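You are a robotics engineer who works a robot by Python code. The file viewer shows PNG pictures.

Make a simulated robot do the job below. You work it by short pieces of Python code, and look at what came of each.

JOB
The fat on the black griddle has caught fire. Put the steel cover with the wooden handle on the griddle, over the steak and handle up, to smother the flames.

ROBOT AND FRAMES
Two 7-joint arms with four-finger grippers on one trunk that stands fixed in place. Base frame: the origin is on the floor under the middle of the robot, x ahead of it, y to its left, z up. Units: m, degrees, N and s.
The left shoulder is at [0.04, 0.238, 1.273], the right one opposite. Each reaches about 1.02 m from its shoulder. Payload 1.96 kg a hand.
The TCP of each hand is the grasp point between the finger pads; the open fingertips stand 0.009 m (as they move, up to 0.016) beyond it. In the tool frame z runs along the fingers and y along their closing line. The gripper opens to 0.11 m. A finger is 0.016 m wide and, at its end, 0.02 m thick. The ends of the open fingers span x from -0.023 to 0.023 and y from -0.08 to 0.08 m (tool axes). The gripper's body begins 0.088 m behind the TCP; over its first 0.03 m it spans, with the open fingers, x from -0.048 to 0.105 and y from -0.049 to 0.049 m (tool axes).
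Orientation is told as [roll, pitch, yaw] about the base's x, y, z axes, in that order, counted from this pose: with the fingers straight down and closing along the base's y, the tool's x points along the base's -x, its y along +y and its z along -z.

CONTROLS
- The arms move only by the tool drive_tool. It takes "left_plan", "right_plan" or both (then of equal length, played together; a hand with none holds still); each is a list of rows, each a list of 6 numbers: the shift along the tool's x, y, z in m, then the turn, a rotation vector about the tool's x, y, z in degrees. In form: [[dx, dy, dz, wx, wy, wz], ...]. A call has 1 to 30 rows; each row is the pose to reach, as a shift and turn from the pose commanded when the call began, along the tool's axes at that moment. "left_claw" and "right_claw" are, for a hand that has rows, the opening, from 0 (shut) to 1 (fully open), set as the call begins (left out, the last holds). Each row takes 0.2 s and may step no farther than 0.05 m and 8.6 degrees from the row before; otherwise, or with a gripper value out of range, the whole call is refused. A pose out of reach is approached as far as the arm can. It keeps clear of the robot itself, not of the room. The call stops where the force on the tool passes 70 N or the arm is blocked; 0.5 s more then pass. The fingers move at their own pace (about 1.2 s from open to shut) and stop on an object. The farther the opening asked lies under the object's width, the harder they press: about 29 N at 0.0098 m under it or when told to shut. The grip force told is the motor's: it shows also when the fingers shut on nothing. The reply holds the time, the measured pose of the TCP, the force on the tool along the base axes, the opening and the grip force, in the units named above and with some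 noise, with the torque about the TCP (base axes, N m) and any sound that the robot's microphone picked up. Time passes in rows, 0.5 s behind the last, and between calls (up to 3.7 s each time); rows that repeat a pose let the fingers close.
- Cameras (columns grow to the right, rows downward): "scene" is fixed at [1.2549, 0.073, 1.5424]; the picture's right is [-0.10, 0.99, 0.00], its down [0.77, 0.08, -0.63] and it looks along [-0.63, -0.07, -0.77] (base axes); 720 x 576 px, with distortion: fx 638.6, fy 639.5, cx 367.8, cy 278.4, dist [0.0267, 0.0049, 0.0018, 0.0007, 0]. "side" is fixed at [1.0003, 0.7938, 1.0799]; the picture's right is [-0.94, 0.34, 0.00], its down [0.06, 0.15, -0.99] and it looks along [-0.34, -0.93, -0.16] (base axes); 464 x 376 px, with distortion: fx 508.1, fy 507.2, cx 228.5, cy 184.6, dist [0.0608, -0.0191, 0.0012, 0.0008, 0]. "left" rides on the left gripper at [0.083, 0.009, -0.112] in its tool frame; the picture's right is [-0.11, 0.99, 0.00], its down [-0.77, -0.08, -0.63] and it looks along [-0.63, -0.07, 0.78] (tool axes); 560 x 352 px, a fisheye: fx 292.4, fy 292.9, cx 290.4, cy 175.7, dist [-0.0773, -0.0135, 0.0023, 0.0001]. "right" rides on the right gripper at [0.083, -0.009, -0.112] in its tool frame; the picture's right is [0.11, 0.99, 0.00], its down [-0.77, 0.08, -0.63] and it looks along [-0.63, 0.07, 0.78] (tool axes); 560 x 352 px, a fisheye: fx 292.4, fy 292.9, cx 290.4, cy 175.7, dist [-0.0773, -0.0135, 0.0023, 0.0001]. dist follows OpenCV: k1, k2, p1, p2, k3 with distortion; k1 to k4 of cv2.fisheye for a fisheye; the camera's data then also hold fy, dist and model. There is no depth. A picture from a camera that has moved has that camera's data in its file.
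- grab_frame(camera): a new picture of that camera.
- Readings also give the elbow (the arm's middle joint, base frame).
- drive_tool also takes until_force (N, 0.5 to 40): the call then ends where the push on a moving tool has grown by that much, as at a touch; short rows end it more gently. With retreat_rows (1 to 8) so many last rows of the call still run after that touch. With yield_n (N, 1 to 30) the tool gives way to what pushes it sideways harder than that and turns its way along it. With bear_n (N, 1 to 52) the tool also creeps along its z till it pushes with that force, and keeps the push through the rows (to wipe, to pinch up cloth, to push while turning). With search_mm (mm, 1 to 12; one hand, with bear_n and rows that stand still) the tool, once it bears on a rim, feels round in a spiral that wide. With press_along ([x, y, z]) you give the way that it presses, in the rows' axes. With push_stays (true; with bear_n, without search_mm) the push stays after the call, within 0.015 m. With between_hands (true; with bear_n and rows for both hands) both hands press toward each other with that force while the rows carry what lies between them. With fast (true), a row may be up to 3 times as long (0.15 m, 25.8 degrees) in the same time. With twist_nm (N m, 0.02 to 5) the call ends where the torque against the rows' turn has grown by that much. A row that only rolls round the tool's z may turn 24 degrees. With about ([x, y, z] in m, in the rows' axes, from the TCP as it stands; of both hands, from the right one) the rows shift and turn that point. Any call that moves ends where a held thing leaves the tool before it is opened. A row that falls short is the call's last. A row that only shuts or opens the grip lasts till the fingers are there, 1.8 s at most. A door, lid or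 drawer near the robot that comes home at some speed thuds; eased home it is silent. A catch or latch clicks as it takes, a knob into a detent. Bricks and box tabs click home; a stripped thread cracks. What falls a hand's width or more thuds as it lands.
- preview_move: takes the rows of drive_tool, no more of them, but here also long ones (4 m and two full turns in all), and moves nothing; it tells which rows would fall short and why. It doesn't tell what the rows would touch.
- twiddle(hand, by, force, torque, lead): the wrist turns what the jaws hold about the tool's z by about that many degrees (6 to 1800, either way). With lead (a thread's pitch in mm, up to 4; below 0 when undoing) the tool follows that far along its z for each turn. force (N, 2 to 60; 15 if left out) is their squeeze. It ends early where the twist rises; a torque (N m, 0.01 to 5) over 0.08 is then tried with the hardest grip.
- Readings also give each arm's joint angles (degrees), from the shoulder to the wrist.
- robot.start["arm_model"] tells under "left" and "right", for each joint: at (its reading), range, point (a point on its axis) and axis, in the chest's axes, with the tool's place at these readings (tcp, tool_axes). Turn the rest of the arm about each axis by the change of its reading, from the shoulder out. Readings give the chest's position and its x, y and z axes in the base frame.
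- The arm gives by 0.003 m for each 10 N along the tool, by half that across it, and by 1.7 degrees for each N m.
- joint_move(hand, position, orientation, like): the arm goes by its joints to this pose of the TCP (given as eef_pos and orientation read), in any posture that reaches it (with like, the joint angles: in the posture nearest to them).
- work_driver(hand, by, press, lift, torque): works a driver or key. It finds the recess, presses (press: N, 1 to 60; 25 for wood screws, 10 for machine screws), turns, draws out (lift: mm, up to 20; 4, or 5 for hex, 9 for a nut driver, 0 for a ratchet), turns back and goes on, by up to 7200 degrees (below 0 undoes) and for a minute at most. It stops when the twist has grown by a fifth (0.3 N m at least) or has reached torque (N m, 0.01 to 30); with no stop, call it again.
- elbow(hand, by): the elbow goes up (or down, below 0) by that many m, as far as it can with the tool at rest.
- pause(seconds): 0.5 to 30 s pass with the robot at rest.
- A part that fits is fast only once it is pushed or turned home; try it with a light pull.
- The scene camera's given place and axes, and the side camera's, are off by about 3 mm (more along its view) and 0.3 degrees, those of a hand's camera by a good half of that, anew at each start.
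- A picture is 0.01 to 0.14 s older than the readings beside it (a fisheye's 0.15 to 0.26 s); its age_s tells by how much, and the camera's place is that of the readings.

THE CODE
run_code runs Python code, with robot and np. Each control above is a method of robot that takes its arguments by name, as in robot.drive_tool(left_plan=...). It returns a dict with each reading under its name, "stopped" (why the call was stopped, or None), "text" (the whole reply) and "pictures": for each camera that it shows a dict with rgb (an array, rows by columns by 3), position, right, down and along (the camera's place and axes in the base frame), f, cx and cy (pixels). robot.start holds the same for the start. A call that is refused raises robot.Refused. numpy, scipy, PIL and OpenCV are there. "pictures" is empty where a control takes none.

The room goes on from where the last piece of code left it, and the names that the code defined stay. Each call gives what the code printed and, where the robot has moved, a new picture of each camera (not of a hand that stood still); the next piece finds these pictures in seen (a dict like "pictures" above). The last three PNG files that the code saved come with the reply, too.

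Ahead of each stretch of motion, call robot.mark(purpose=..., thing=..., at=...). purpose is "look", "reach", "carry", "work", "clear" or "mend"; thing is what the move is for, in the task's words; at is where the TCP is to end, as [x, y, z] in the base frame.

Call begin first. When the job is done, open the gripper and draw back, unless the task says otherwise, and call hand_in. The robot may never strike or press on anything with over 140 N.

Request:
begin()

```text
The code runs in /workdir/runs/start0.
t: 0.0
left_eef_pos: [0.5453, 0.2298, 1.0341]
left_orientation: [0.0, 0.0, 3.8]
left_ft_force: [0.5, -0.4, 1.3]
left_torque: [-0.02, 0.0, -0.03]
left_width: 0.1103
left_gripper_force: 0.0
left_joint angles: [76.4, 44.0, -73.0, 111.3, 127.4, -125.1, 113.1]
left_elbow: [0.3734, 0.5237, 1.2032]
right_eef_pos: [0.7184, -0.2052, 1.06]
right_orientation: [0.0, 0.1, 3.9]
right_ft_force: [0.6, -0.6, 1.3]
right_torque: [-0.01, -0.04, 0.0]
right_width: 0.11
right_gripper_force: 0.0
right_joint angles: [92.2, 28.2, -91.8, 71.5, 127.2, -109.3, 74.6]
right_elbow: [0.4451, -0.4171, 1.2894]
chest position: [-0.0005, -0.0003, 1.2721]
chest axes: [[1.0, 0.0, 0.0], [0.0, 1.0, 0.0], [0.0, 0.0, 1.0]]
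at 0 s; pictures: scene, right, left, side
```

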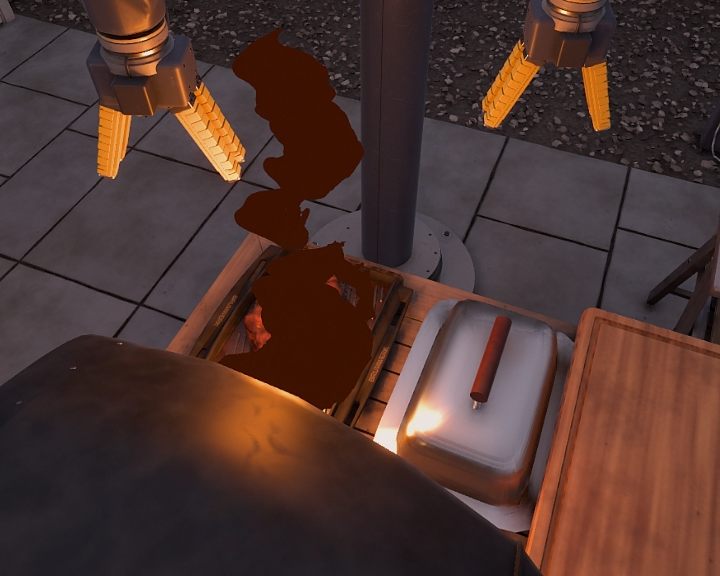

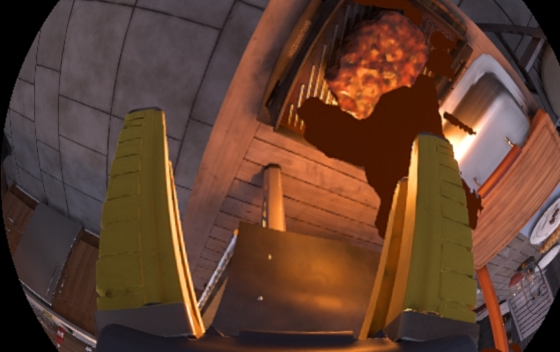

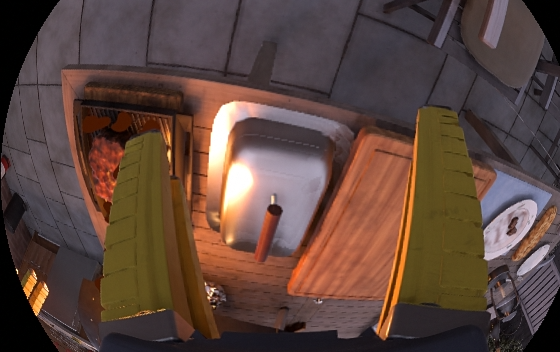

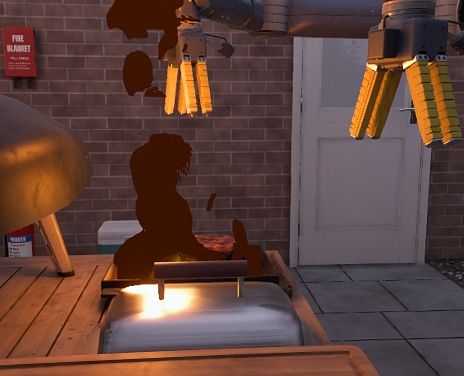

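```python
import cv2, json
from PIL import Image
S=robot.start
print(S.keys())
P=S['pictures']
for k,v in P.items():
    print(k,{a:(b if a!='rgb' else b.shape) for a,b in v.items()})
def save(p,name,box=None,s=2):
    im=p['rgb']
    if box: im=im[box[1]:box[3],box[0]:box[2]]
    Image.fromarray(cv2.resize(im,None,fx=s,fy=s,interpolation=cv2.INTER_CUBIC)).save(name)
save(P['scene'],'a.png',(160,200,620,560),3)
save(P['left'],'b.png',None,3)
save(P['side'],'c.png',(60,180,380,376),4)
print(S['arm_model'])
```

```text
dict_keys(['stopped', 'text', 't', 'left_eef_pos', 'left_orientation', 'left_ft_force', 'left_torque', 'left_width', 'left_gripper_force', 'left_joint angles', 'left_elbow', 'right_eef_pos', 'right_orientation', 'right_ft_force', 'right_torque', 'right_width', 'right_gripper_force', 'right_joint angles', 'right_elbow', 'chest position', 'chest axes', 'pictures', 'arm_model'])
scene {'position': array([1.2549, 0.073 , 1.5424]), 'right': array([-0.1029,  0.9947,  0.    ]), 'down': array([ 0.77  ,  0.0797, -0.633 ]), 'along': array([-0.6297, -0.0651, -0.7741]), 'f': 638.6, 'cx': 367.8, 'cy': 278.4, 'fy': 639.5, 'dist': array([0.0267, 0.0049, 0.0018, 0.0007, 0.    ]), 'model': 'radial', 'age_s': 0.074, 'rgb': (576, 720, 3)}
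right {'position': array([ 0.6363, -0.2213,  1.173 ]), 'right': array([-1.722e-01,  9.851e-01,  1.000e-04]), 'down': array([0.7656, 0.1338, 0.6293]), 'along': array([ 0.6199,  0.1085, -0.7772]), 'f': 292.4, 'cx': 290.4, 'cy': 175.7, 'fy': 292.9, 'dist': array([-0.0773, -0.0135,  0.0023,  0.0001]), 'model': 'fisheye', 'age_s': 0.174, 'rgb': (352, 560, 3)}
left {'position': array([0.4608, 0.2318, 1.1448]), 'right': array([3.780e-02, 9.993e-01, 5.000e-04]), 'down': array([ 0.7766, -0.0297,  0.6293]), 'along': array([ 0.6288, -0.0234, -0.7772]), 'f': 292.4, 'cx': 290.4, 'cy': 175.7, 'fy': 292.9, 'dist': array([-0.0773, -0.0135,  0.0023,  0.0001]), 'model': 'fisheye', 'age_s': 0.21, 'rgb': (352, 560, 3)}
side {'position': array([1.0003, 0.7938, 1.0799]), 'right': array([-0.9386,  0.3449,  0.    ]), 'down': array([ 0.0567,  0.1543, -0.9864]), 'along': array([-0.3402, -0.9259, -0.1644]), 'f': 508.1, 'cx': 228.5, 'cy': 184.6, 'fy': 507.2, 'dist': array([ 0.0608, -0.0191,  0.0012,  0.0008,  0.    ]), 'model': 'radial', 'age_s': 0.056, 'rgb': (376, 464, 3)}
{'left': {'at': [76.42, 44.0, -72.96, 111.31, 127.41, -125.06, 113.1], 'range': [[-66.0, 170.0], [-23.0, 147.0], [-147.0, 147.0], [2.0, 144.0], [-164.0, 164.0], [-164.0, 164.0], [-172.0, 172.0]], 'point': [[0.04, 0.1611, 0.0], [0.04, 0.2383, 0.0], [0.1328, 0.3305, -0.0224], [0.3731, 0.5229, -0.0705], [0.4484, 0.4379, -0.0542], [0.5445, 0.2293, -0.0119], [0.5446, 0.2293, -0.0669]], 'axis': [[0.0, -1.0, 0.0], [0.2349, 0.0, 0.972], [-0.6992, -0.6946, 0.169], [-0.0268, -0.2108, -0.9772], [-0.4115, 0.8932, -0.1814], [-0.8183, 0.2844, 0.4994], [-0.0007, 0.0005, 1.0]], 'slides': [False, False, False, False, False, False, False], 'tcp': [0.5447, 0.2292, -0.2397], 'tool_axes': [[-0.9976, -0.0688, -0.0007], [-0.0688, 0.9976, -0.0006], [0.0007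, -0.0005, -1.0]]}, 'right': {'at': [92.19, 28.16, -91.77, 71.53, 127.24, -109.32, 74.63], 'range': [[-66.0, 170.0], [-23.0, 147.0], [-147.0, 147.0], [2.0, 144.0], [-164.0, 164.0], [-164.0, 164.0], [-172.0, 172.0]], 'point': [[0.04, -0.1611, 0.0], [0.04, -0.2383, 0.0], [0.157, -0.301, 0.0045], [0.4455, -0.418, 0.0145], [0.5481, -0.3666, 0.0155], [0.718, -0.2063, 0.0152], [0.718, -0.2062, -0.0398]], 'axis': [[0.0, -1.0, 0.0], [0.0382, 0.0, -0.9993], [0.881, -0.4719, 0.0337], [-0.0237, 0.0272, 0.9994], [0.7273, 0.6863, -0.0014], [0.849, -0.1719, -0.4996], [0.0007, 0.0003, -1.0]], 'slides': [False, False, False, False, False, False, False], 'tcp': [0.7182, -0.2062, -0.2127], 'tool_axes': [[-0.9977, -0.0681, -0.0007], [-0.0681, 0.9977, 0.0002], [0.0007, 0.0003, -1.0]]}}
at 0 s; pictures: a.png, b.png, c.png
```

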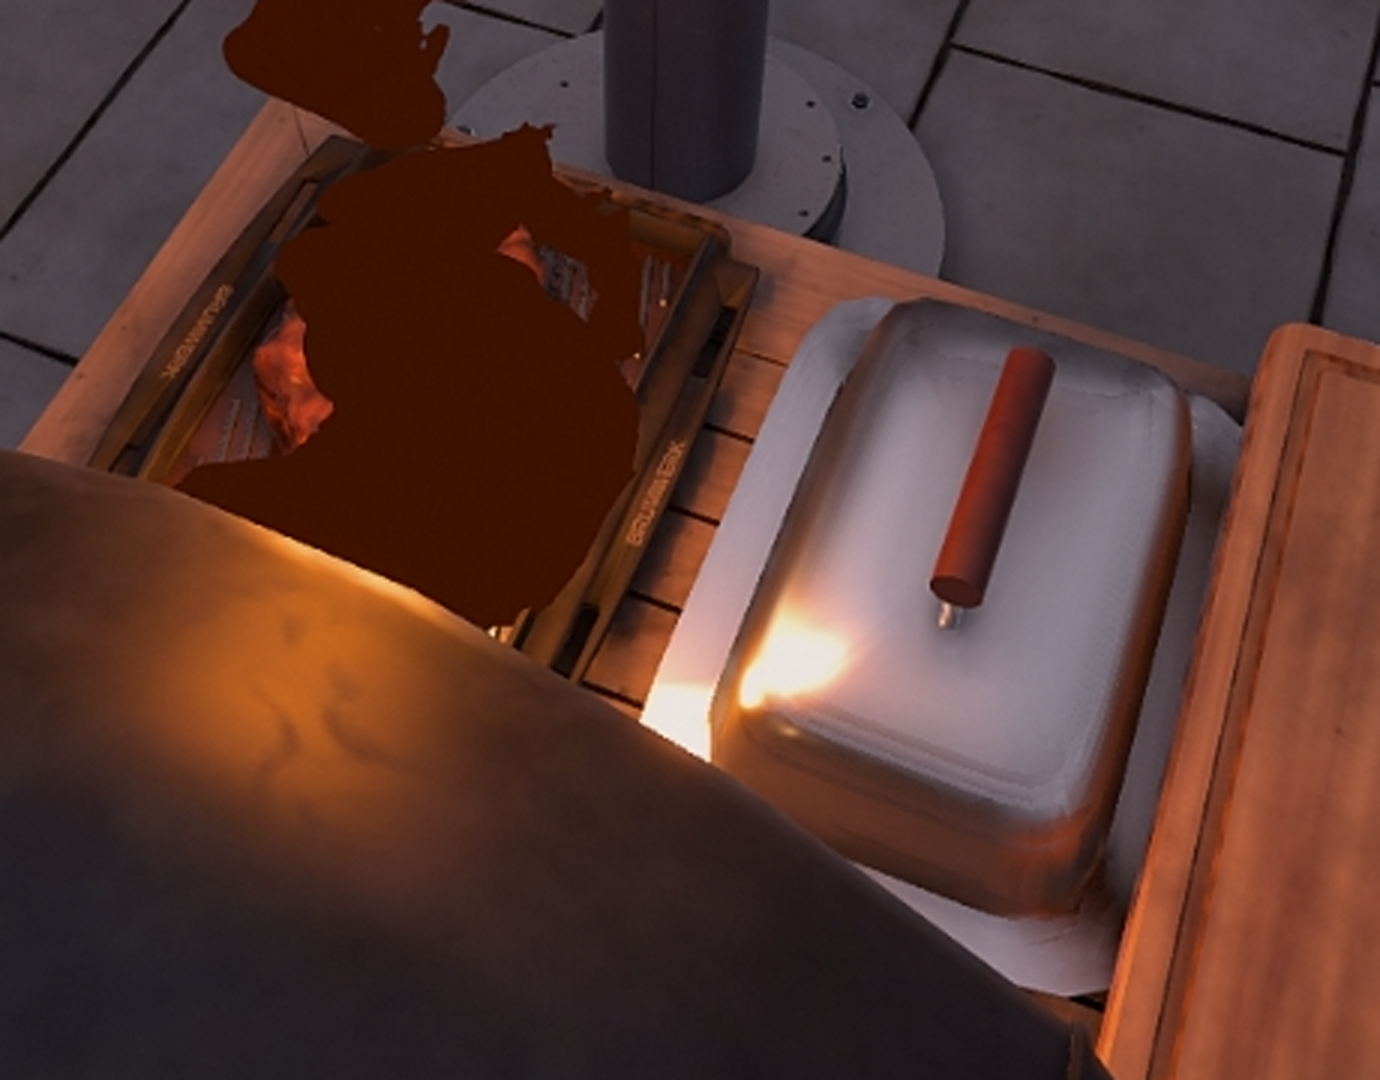

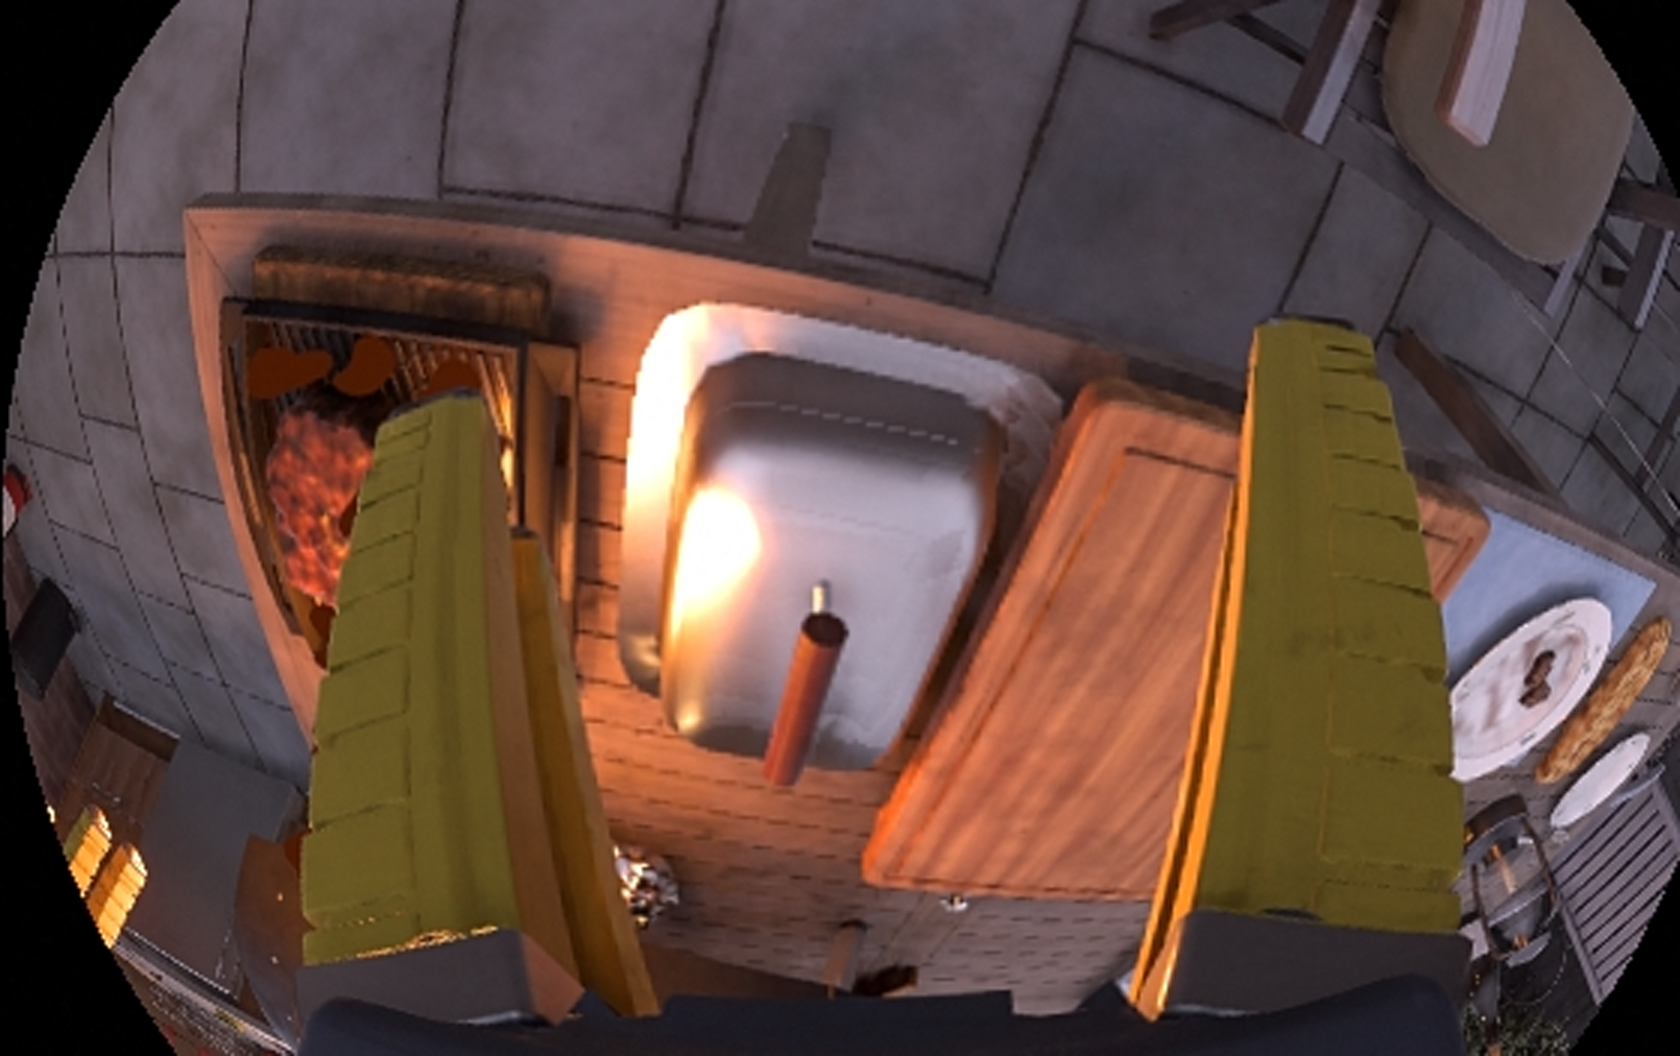

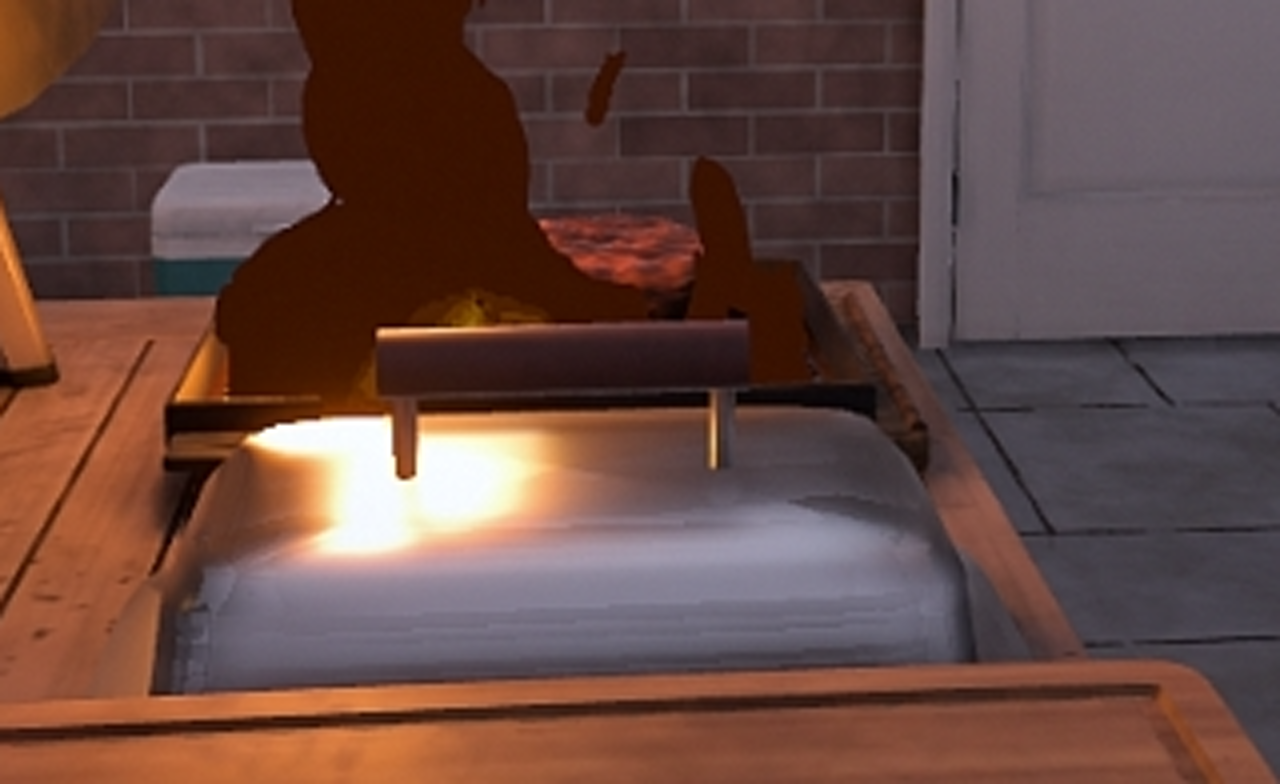

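```python
def K(p): return np.array([[p['f'],0,p['cx']],[0,p['fy'],p['cy']],[0,0,1.]])
def Rm(p): return np.stack([p['right'],p['down'],p['along']],1)
def ray(p,uv):
    a=np.array(uv,float).reshape(-1,1,2)
    if p['model']=='fisheye': n=cv2.fisheye.undistortPoints(a,K(p),np.array(p['dist']).reshape(4,1))
    else: n=cv2.undistortPoints(a,K(p),np.array(p['dist']))
    n=n.reshape(-1,2); d=np.c_[n,np.ones(len(n))]@Rm(p).T
    d/=np.linalg.norm(d,axis=1)[:,None]
    return d[0] if np.ndim(uv)==1 else d
def proj(p,X):
    X=np.atleast_2d(np.array(X,float)); c=(X-p['position'])@Rm(p)
    if p['model']=='fisheye':
        r=np.hypot(c[:,0],c[:,1]); th=np.arctan2(r,c[:,2]); k=p['dist']
        td=th*(1+k[0]*th**2+k[1]*th**4+k[2]*th**6+k[3]*th**8)
        return np.c_[p['f']*td*c[:,0]/np.maximum(r,1e-9)+p['cx'],p['fy']*td*c[:,1]/np.maximum(r,1e-9)+p['cy']]
    u,_=cv2.projectPoints(c.reshape(-1,1,3),np.zeros(3),np.zeros(3),K(p),np.array(p['dist']))
    return u.reshape(-1,2)
def tri(obs):
    A=np.zeros((3,3));b=np.zeros(3)
    for p,uv in obs:
        d=ray(p,uv);M=np.eye(3)-np.outer(d,d);A+=M;b+=M@p['position']
    X=np.linalg.solve(A,b)
    return X,[np.round(proj(p,X)[0]-uv,1) for p,uv in obs]
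def onz(p,uv,z):
    d=ray(p,uv); return p['position']+d*((z-p['position'][2])/d[...,2])[...,None]
np.set_printoptions(precision=4,suppress=True)
def up(uv,box=(0,0),s=3): return np.array([(uv[0]+.5)/s-.5+box[0],(uv[1]+.5)/s-.5+box[1]])
sc,sd,L,R=P['scene'],P['side'],P['left'],P['right']
# far (x high) handle end centre
print(tri([(sc,up((955,590),(160,200))),(sd,up((378,362),(60,180),4))]))
# near end
print(tri([(L,up((824,630))),(sd,up((748,354),(60,180),4))]))
# post feet
print(tri([(sc,up((947,625),(160,200))),(sd,up((406,477),(60,180),4))]))
print(tri([(L,up((821,584))),(sd,up((719,467),(60,180),4))]))
fr={c:[] for c in ['scene','right','left','side']}
for i in range(4):
    for c in fr:
        r=robot.grab_frame(camera=c); fr[c].append(r['pictures'][c])
print(r['text'])
Image.fromarray(np.vstack([np.hstack([cv2.resize(f['rgb'][200:460,160:440],None,fx=2.5,fy=2.5,interpolation=cv2.INTER_CUBIC) for f in fr['scene'][j:j+2]]) for j in (0,2)])).save('a.png')
Image.fromarray(np.vstack([np.hstack([cv2.resize(f['rgb'][0:240,230:550],None,fx=2.5,fy=2.5,interpolation=cv2.INTER_CUBIC) for f in fr['right'][j:j+2]]) for j in (0,2)])).save('b.png')
Image.fromarray(np.vstack([np.hstack([cv2.resize(f['rgb'][180:376,60:380],None,fx=2.5,fy=2.5,interpolation=cv2.INTER_CUBIC) for f in fr['side'][j:j+2]]) for j in (0,2)])).save('c.png')
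```

```text
(array([0.8706, 0.1651, 0.8623]), [array([-0.1,  1.5]), array([ 1.2, -0.8])])
(array([0.7543, 0.1974, 0.8592]), [array([-0.6,  1.2]), array([1., 1.])])
(array([0.8635, 0.1671, 0.8224]), [array([0. , 0.6]), array([ 0.5, -0.4])])
(array([0.7623, 0.1934, 0.8193]), [array([-0.8,  1.4]), array([1.4, 1.3])])
taken
at 0 s; pictures: a.png, b.png, c.png
```

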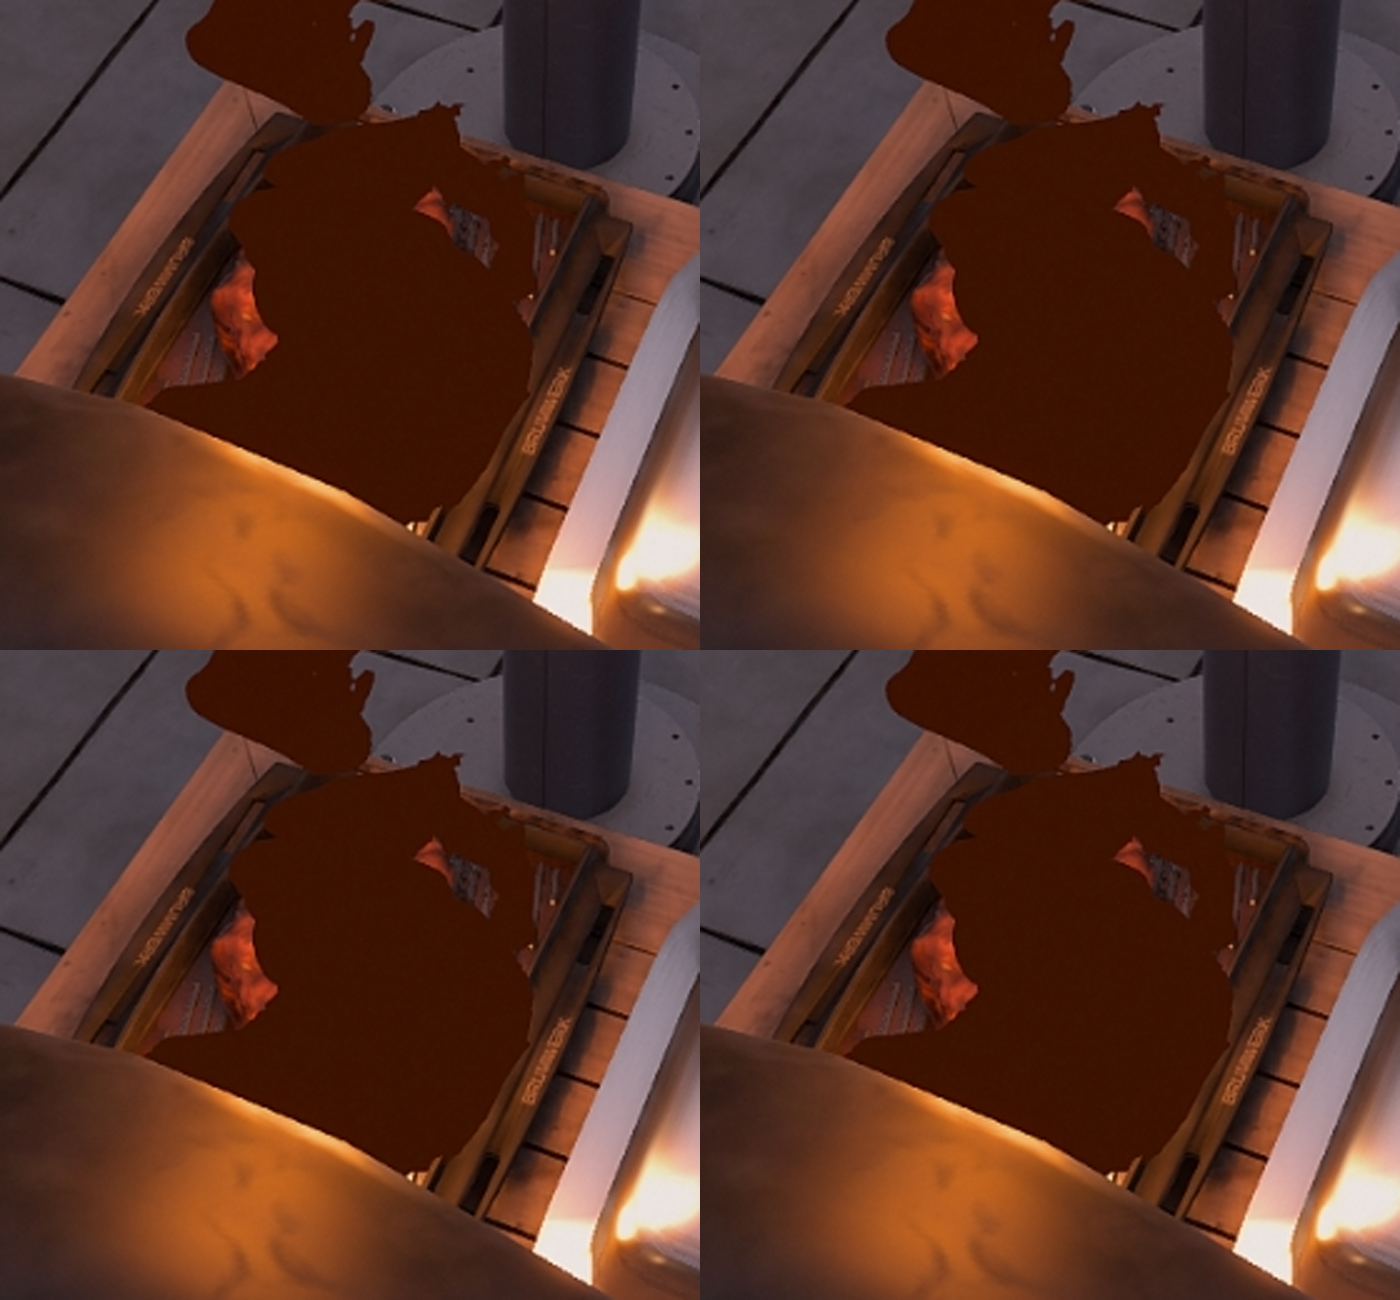

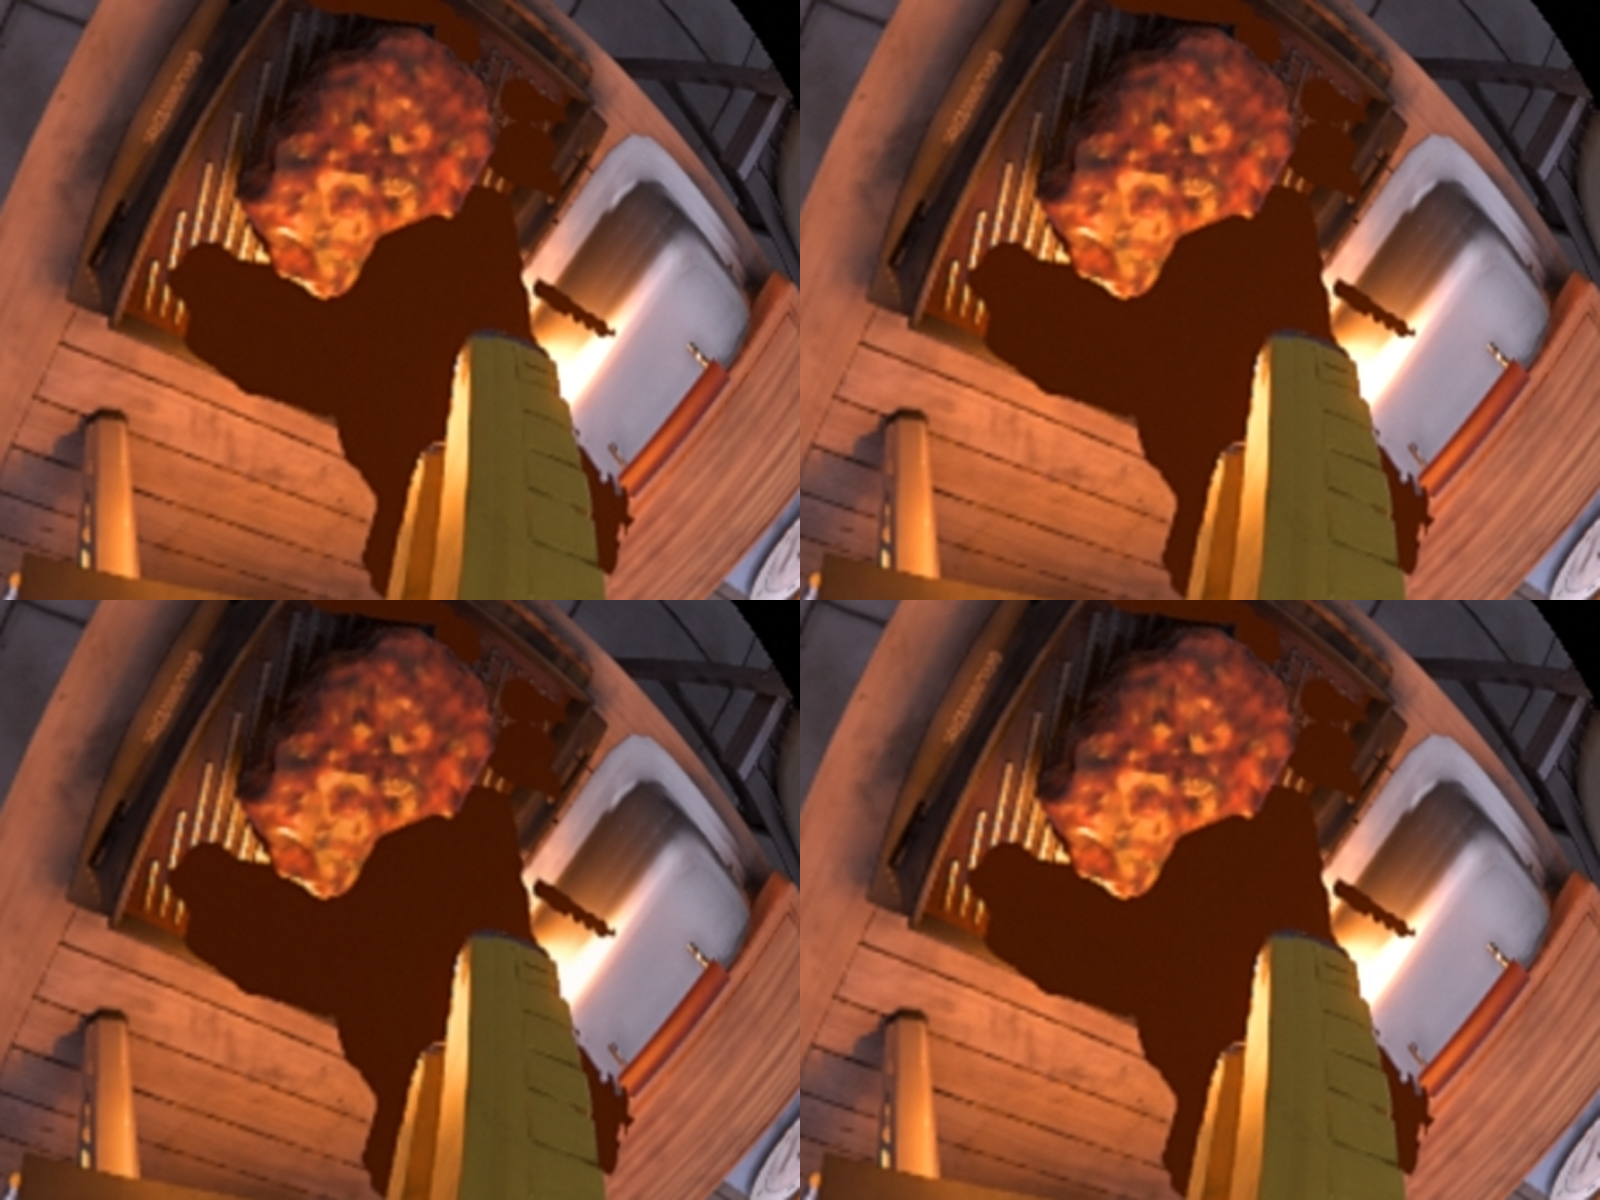

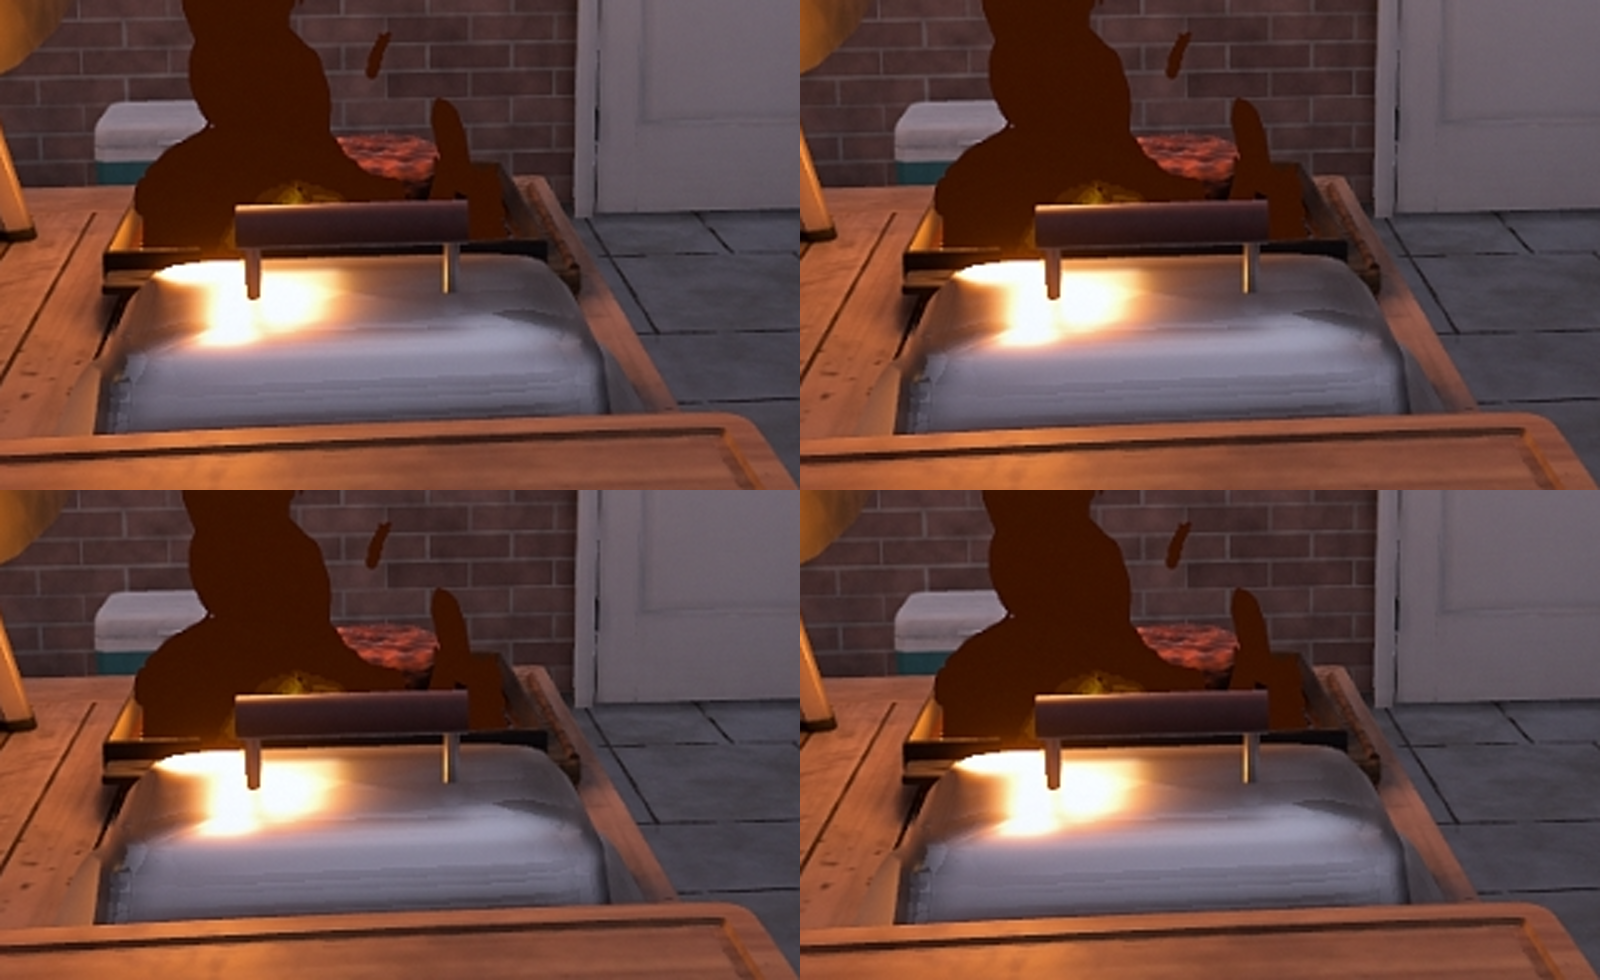

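```python
AV={c:dict(P[c],rgb=np.mean([f['rgb'] for f in fr[c]]+[P[c]['rgb']],0).astype(np.uint8)) for c in fr}
def zoom(p,name,box,s,g=0.6,pts=None,lines=None,grid=True):
    im=p['rgb'][box[1]:box[3],box[0]:box[2]]
    im=(255*(im/255.)**g).astype(np.uint8)
    im=np.ascontiguousarray(cv2.resize(im,None,fx=s,fy=s,interpolation=cv2.INTER_CUBIC))
    f=lambda u:(int(round((u[0]-box[0]+.5)*s-.5)),int(round((u[1]-box[1]+.5)*s-.5)))
    if grid:
        for x in range((box[0]+19)//20*20,box[2],20):
            a=f((x,box[1]));cv2.line(im,(a[0],0),(a[0],10),(0,255,0),1);cv2.putText(im,str(x),(a[0]-14,24),0,.45,(0,255,0),1)
        for y in range((box[1]+19)//20*20,box[3],20):
            a=f((box[0],y));cv2.line(im,(0,a[1]),(10,a[1]),(0,255,0),1);cv2.putText(im,str(y),(12,a[1]+4),0,.45,(0,255,0),1)
    if pts is not None:
        for u in proj(p,pts): cv2.circle(im,f(u),3,(0,255,255),-1)
    cols=[(0,255,0),(0,255,255),(255,0,255),(255,255,0),(80,120,255)]
    for i,ln in enumerate(lines or []):
        ln=np.array(ln);X=np.vstack([np.linspace(ln[j],ln[j+1],20) for j in range(len(ln)-1)])
        cv2.polylines(im,[np.array([f(u) for u in proj(p,X)],np.int32)],False,cols[i%5],1,cv2.LINE_AA)
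    Image.fromarray(im).save(name)
zoom(AV['scene'],'a.png',(160,220,440,450),5)
zoom(AV['left'],'b.png',(50,55,230,250),6)
zoom(AV['right'],'c.png',(240,0,540,200),5)
```

```text
at 0 s; pictures: a.png, b.png, c.png
```

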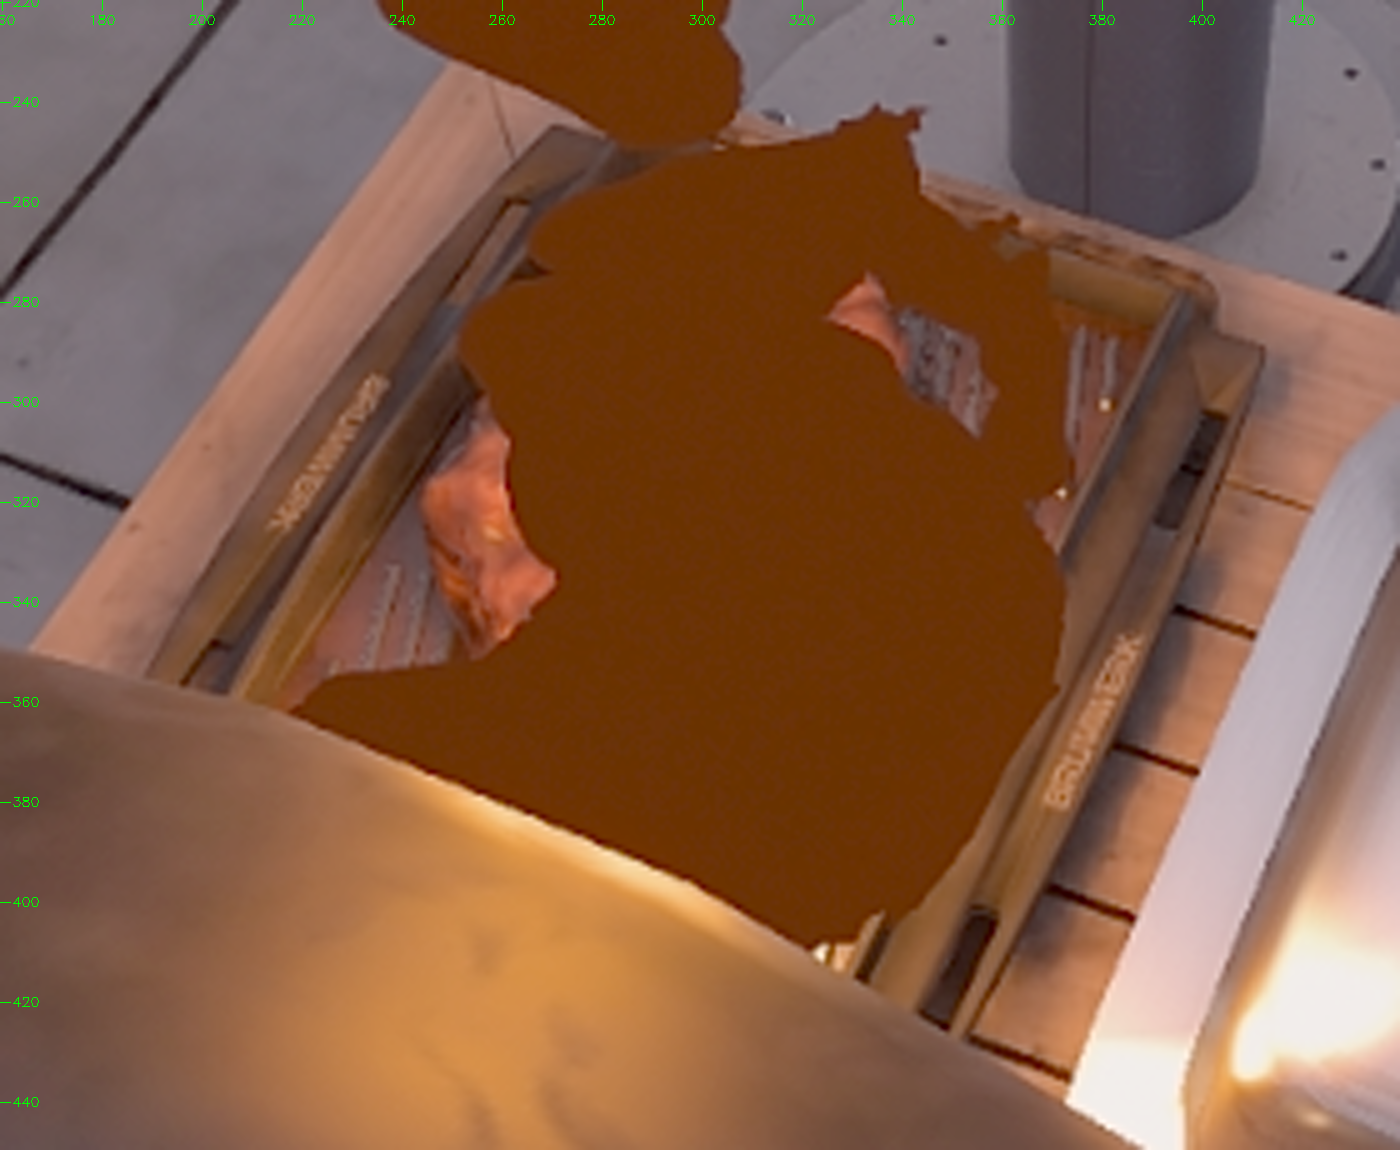

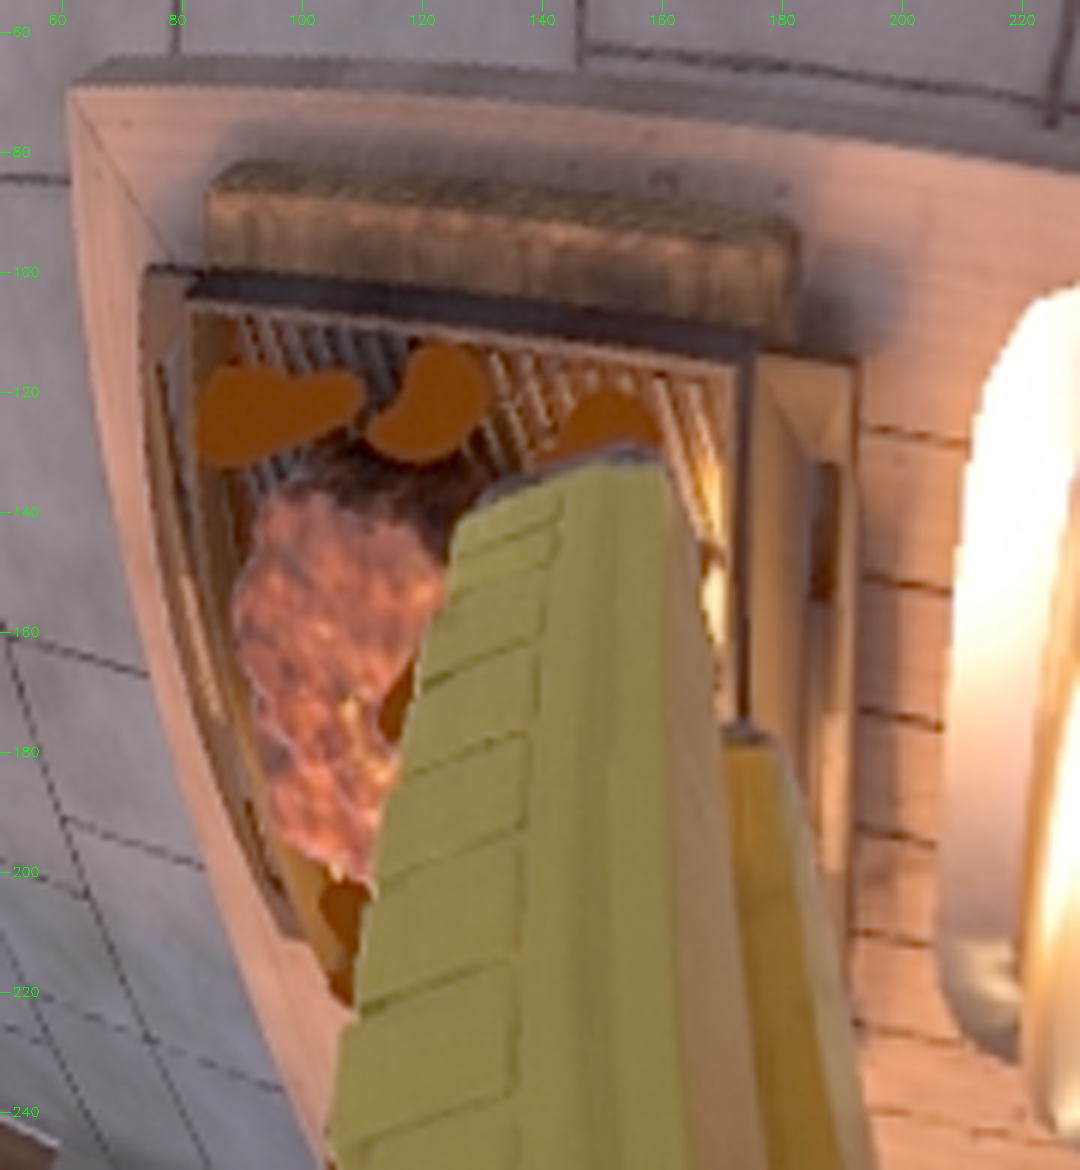

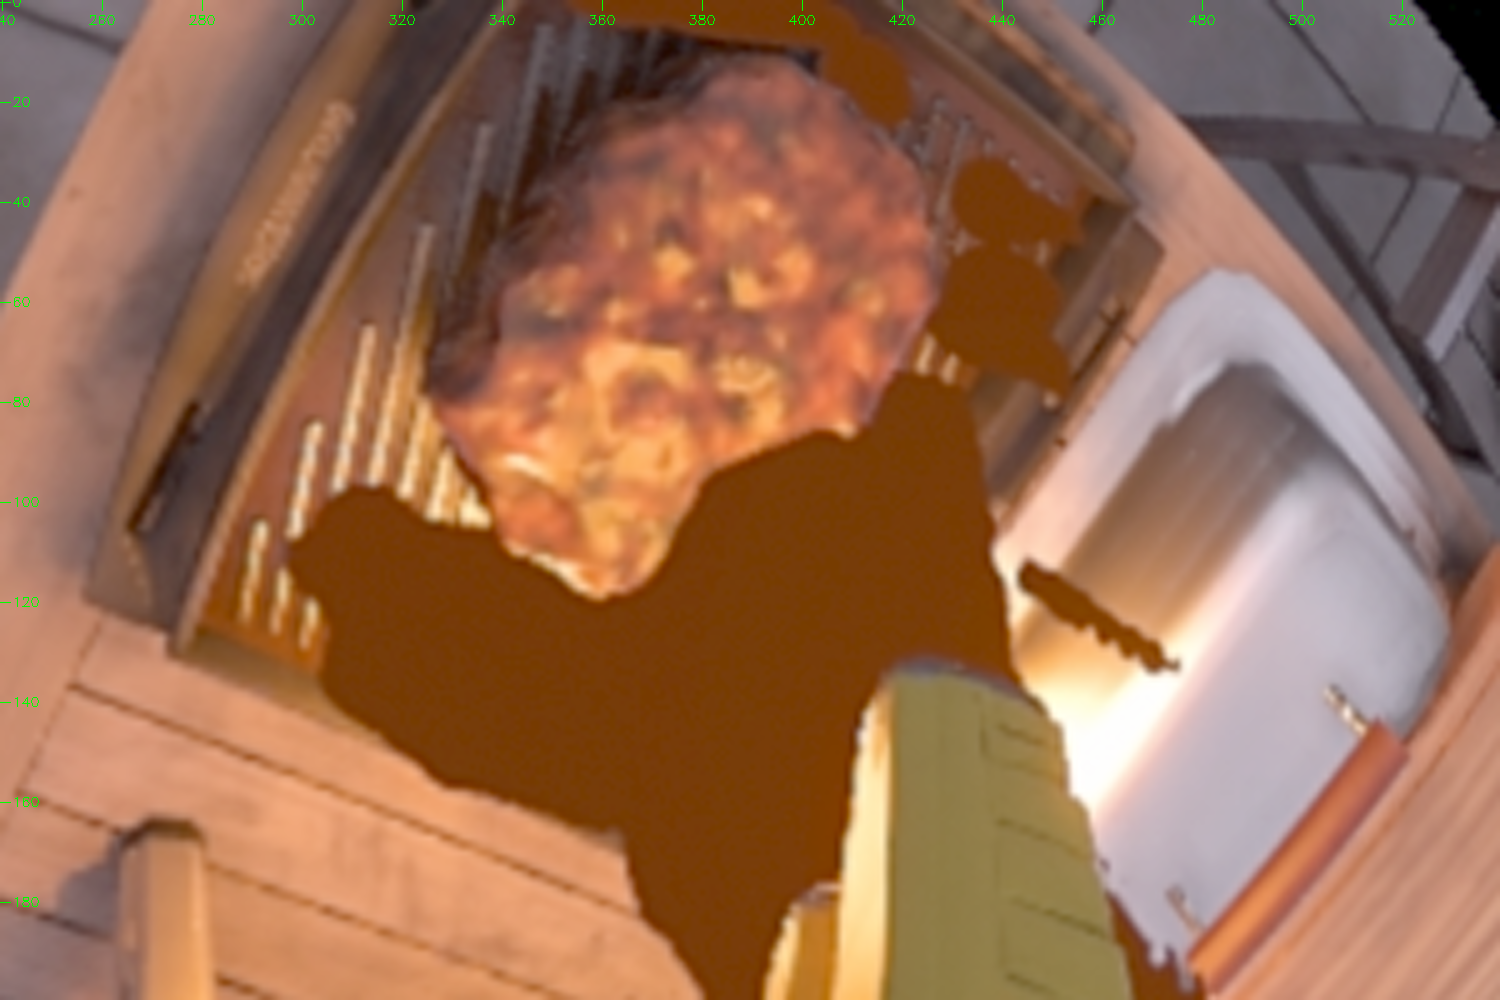

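```python
us=lambda u:up(u,(160,220),5); ul=lambda u:up(u,(50,55),6); ur=lambda u:up(u,(240,0),5); ud=lambda u:up(u,(60,180),4)
print('NL',tri([(sc,us((1185,291))),(L,ul((737,368))),(R,ur((1128,202))),(sd,ud((875,385)))]))
print('NR',tri([(L,ul((187,297))),(sd,ud((803,262)))]))
print('FR',tri([(L,ul((345,1003))),(R,ur((177,652)))]))
print('hNL',tri([(sc,us((1265,347))),(L,ul((855,365))),(R,ur((1165,250)))]))
print('hNR',tri([(sc,us((553,126))),(L,ul((147,272)))]))
print('hFR',tri([(R,ur((85,598))),(L,ul((283,935)))]))
print('table corner',tri([(L,ul((68,90))),(sd,ud((868,283)))]))
print('post',tri([(L,up((821,584))),(sd,ud((719,467))),(R,ur((1331,692)))]))
print('post',tri([(sc,up((947,625),(160,200))),(sd,ud((406,477))),(R,ur((1175,893)))]))
def top(p,z,x0=.5,x1=1.1,y0=-.35,y1=.45,res=.0007,g=.6):
    xs=np.arange(x0,x1,res);ys=np.arange(y0,y1,res)
    Y,X=np.meshgrid(ys,xs);u=proj(p,np.c_[X.ravel(),Y.ravel(),np.full(X.size,z)]).astype(np.float32)
    im=cv2.remap(p['rgb'],u[:,0].reshape(X.shape),u[:,1].reshape(X.shape),cv2.INTER_CUBIC)
    im=np.ascontiguousarray((255*(im/255.)**g).astype(np.uint8))
    for x in np.arange(np.ceil(x0*20)/20,x1,.05):
        for y in np.arange(np.ceil(y0*20)/20,y1,.05):
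            cv2.drawMarker(im,(int(round((y-y0)/res)),int(round((x-x0)/res))),(0,255,0),0,6)
        cv2.putText(im,'%.2f'%x,(2,int((x-x0)/res)+4),0,.45,(0,255,0),1)
    for y in np.arange(np.ceil(y0*20)/20,y1,.05): cv2.putText(im,'%.2f'%y,(int((y-y0)/res)-16,14),0,.45,(0,255,0),1)
    return im
```

```text
NL (array([0.6349, 0.0516, 0.7856]), [array([-1. ,  0.6]), array([-0.1,  1.6]), array([ 0.3, -0.1]), array([1.7, 0.5])])
NR (array([ 0.586 , -0.1362,  0.7813]), [array([-0.9,  1.6]), array([1.1, 1.1])])
FR (array([ 0.8651, -0.2043,  0.7862]), [array([-0.7, -1.7]), array([0.6, 2.6])])
hNL (array([0.6431, 0.0793, 0.7734]), [array([ 0.3, -0. ]), array([0.4, 1.2]), array([-0.3, -1.2])])
hNR (array([ 0.5746, -0.157 ,  0.7723]), [array([ 0., -0.]), array([ 0., -0.])])
hFR (array([ 0.8521, -0.2371,  0.7718]), [array([-0.2, -1.2]), array([0.3, 0.7])])
table corner (array([ 0.5126, -0.2114,  0.7415]), [array([-0.7,  1.3]), array([1. , 0.9])])
post (array([0.7615, 0.1956, 0.8218]), [array([0.6, 2.1]), array([2.6, 0. ]), array([-1.3, -0.5])])
post (array([0.8628, 0.1685, 0.823 ]), [array([1.2, 0. ]), array([ 1.2, -0.5]), array([-1. ,  0.3])])
at 0 s; pictures: none, as the robot has not moved
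```

```python
Image.fromarray(top(AV['scene'],.742)).save('a.png')
Image.fromarray(top(AV['left'],.742)).save('b.png')
Image.fromarray(np.hstack([top(AV[c],.785,.52,1.0,-.3,.14,.0008) for c in ['scene','left','right']])).save('c.png')
print(onz(sd,ud((167,403)),.785))
```

```text
[ 0.9193 -0.0355  0.785 ]
at 0 s; pictures: a.png, b.png, c.png
```

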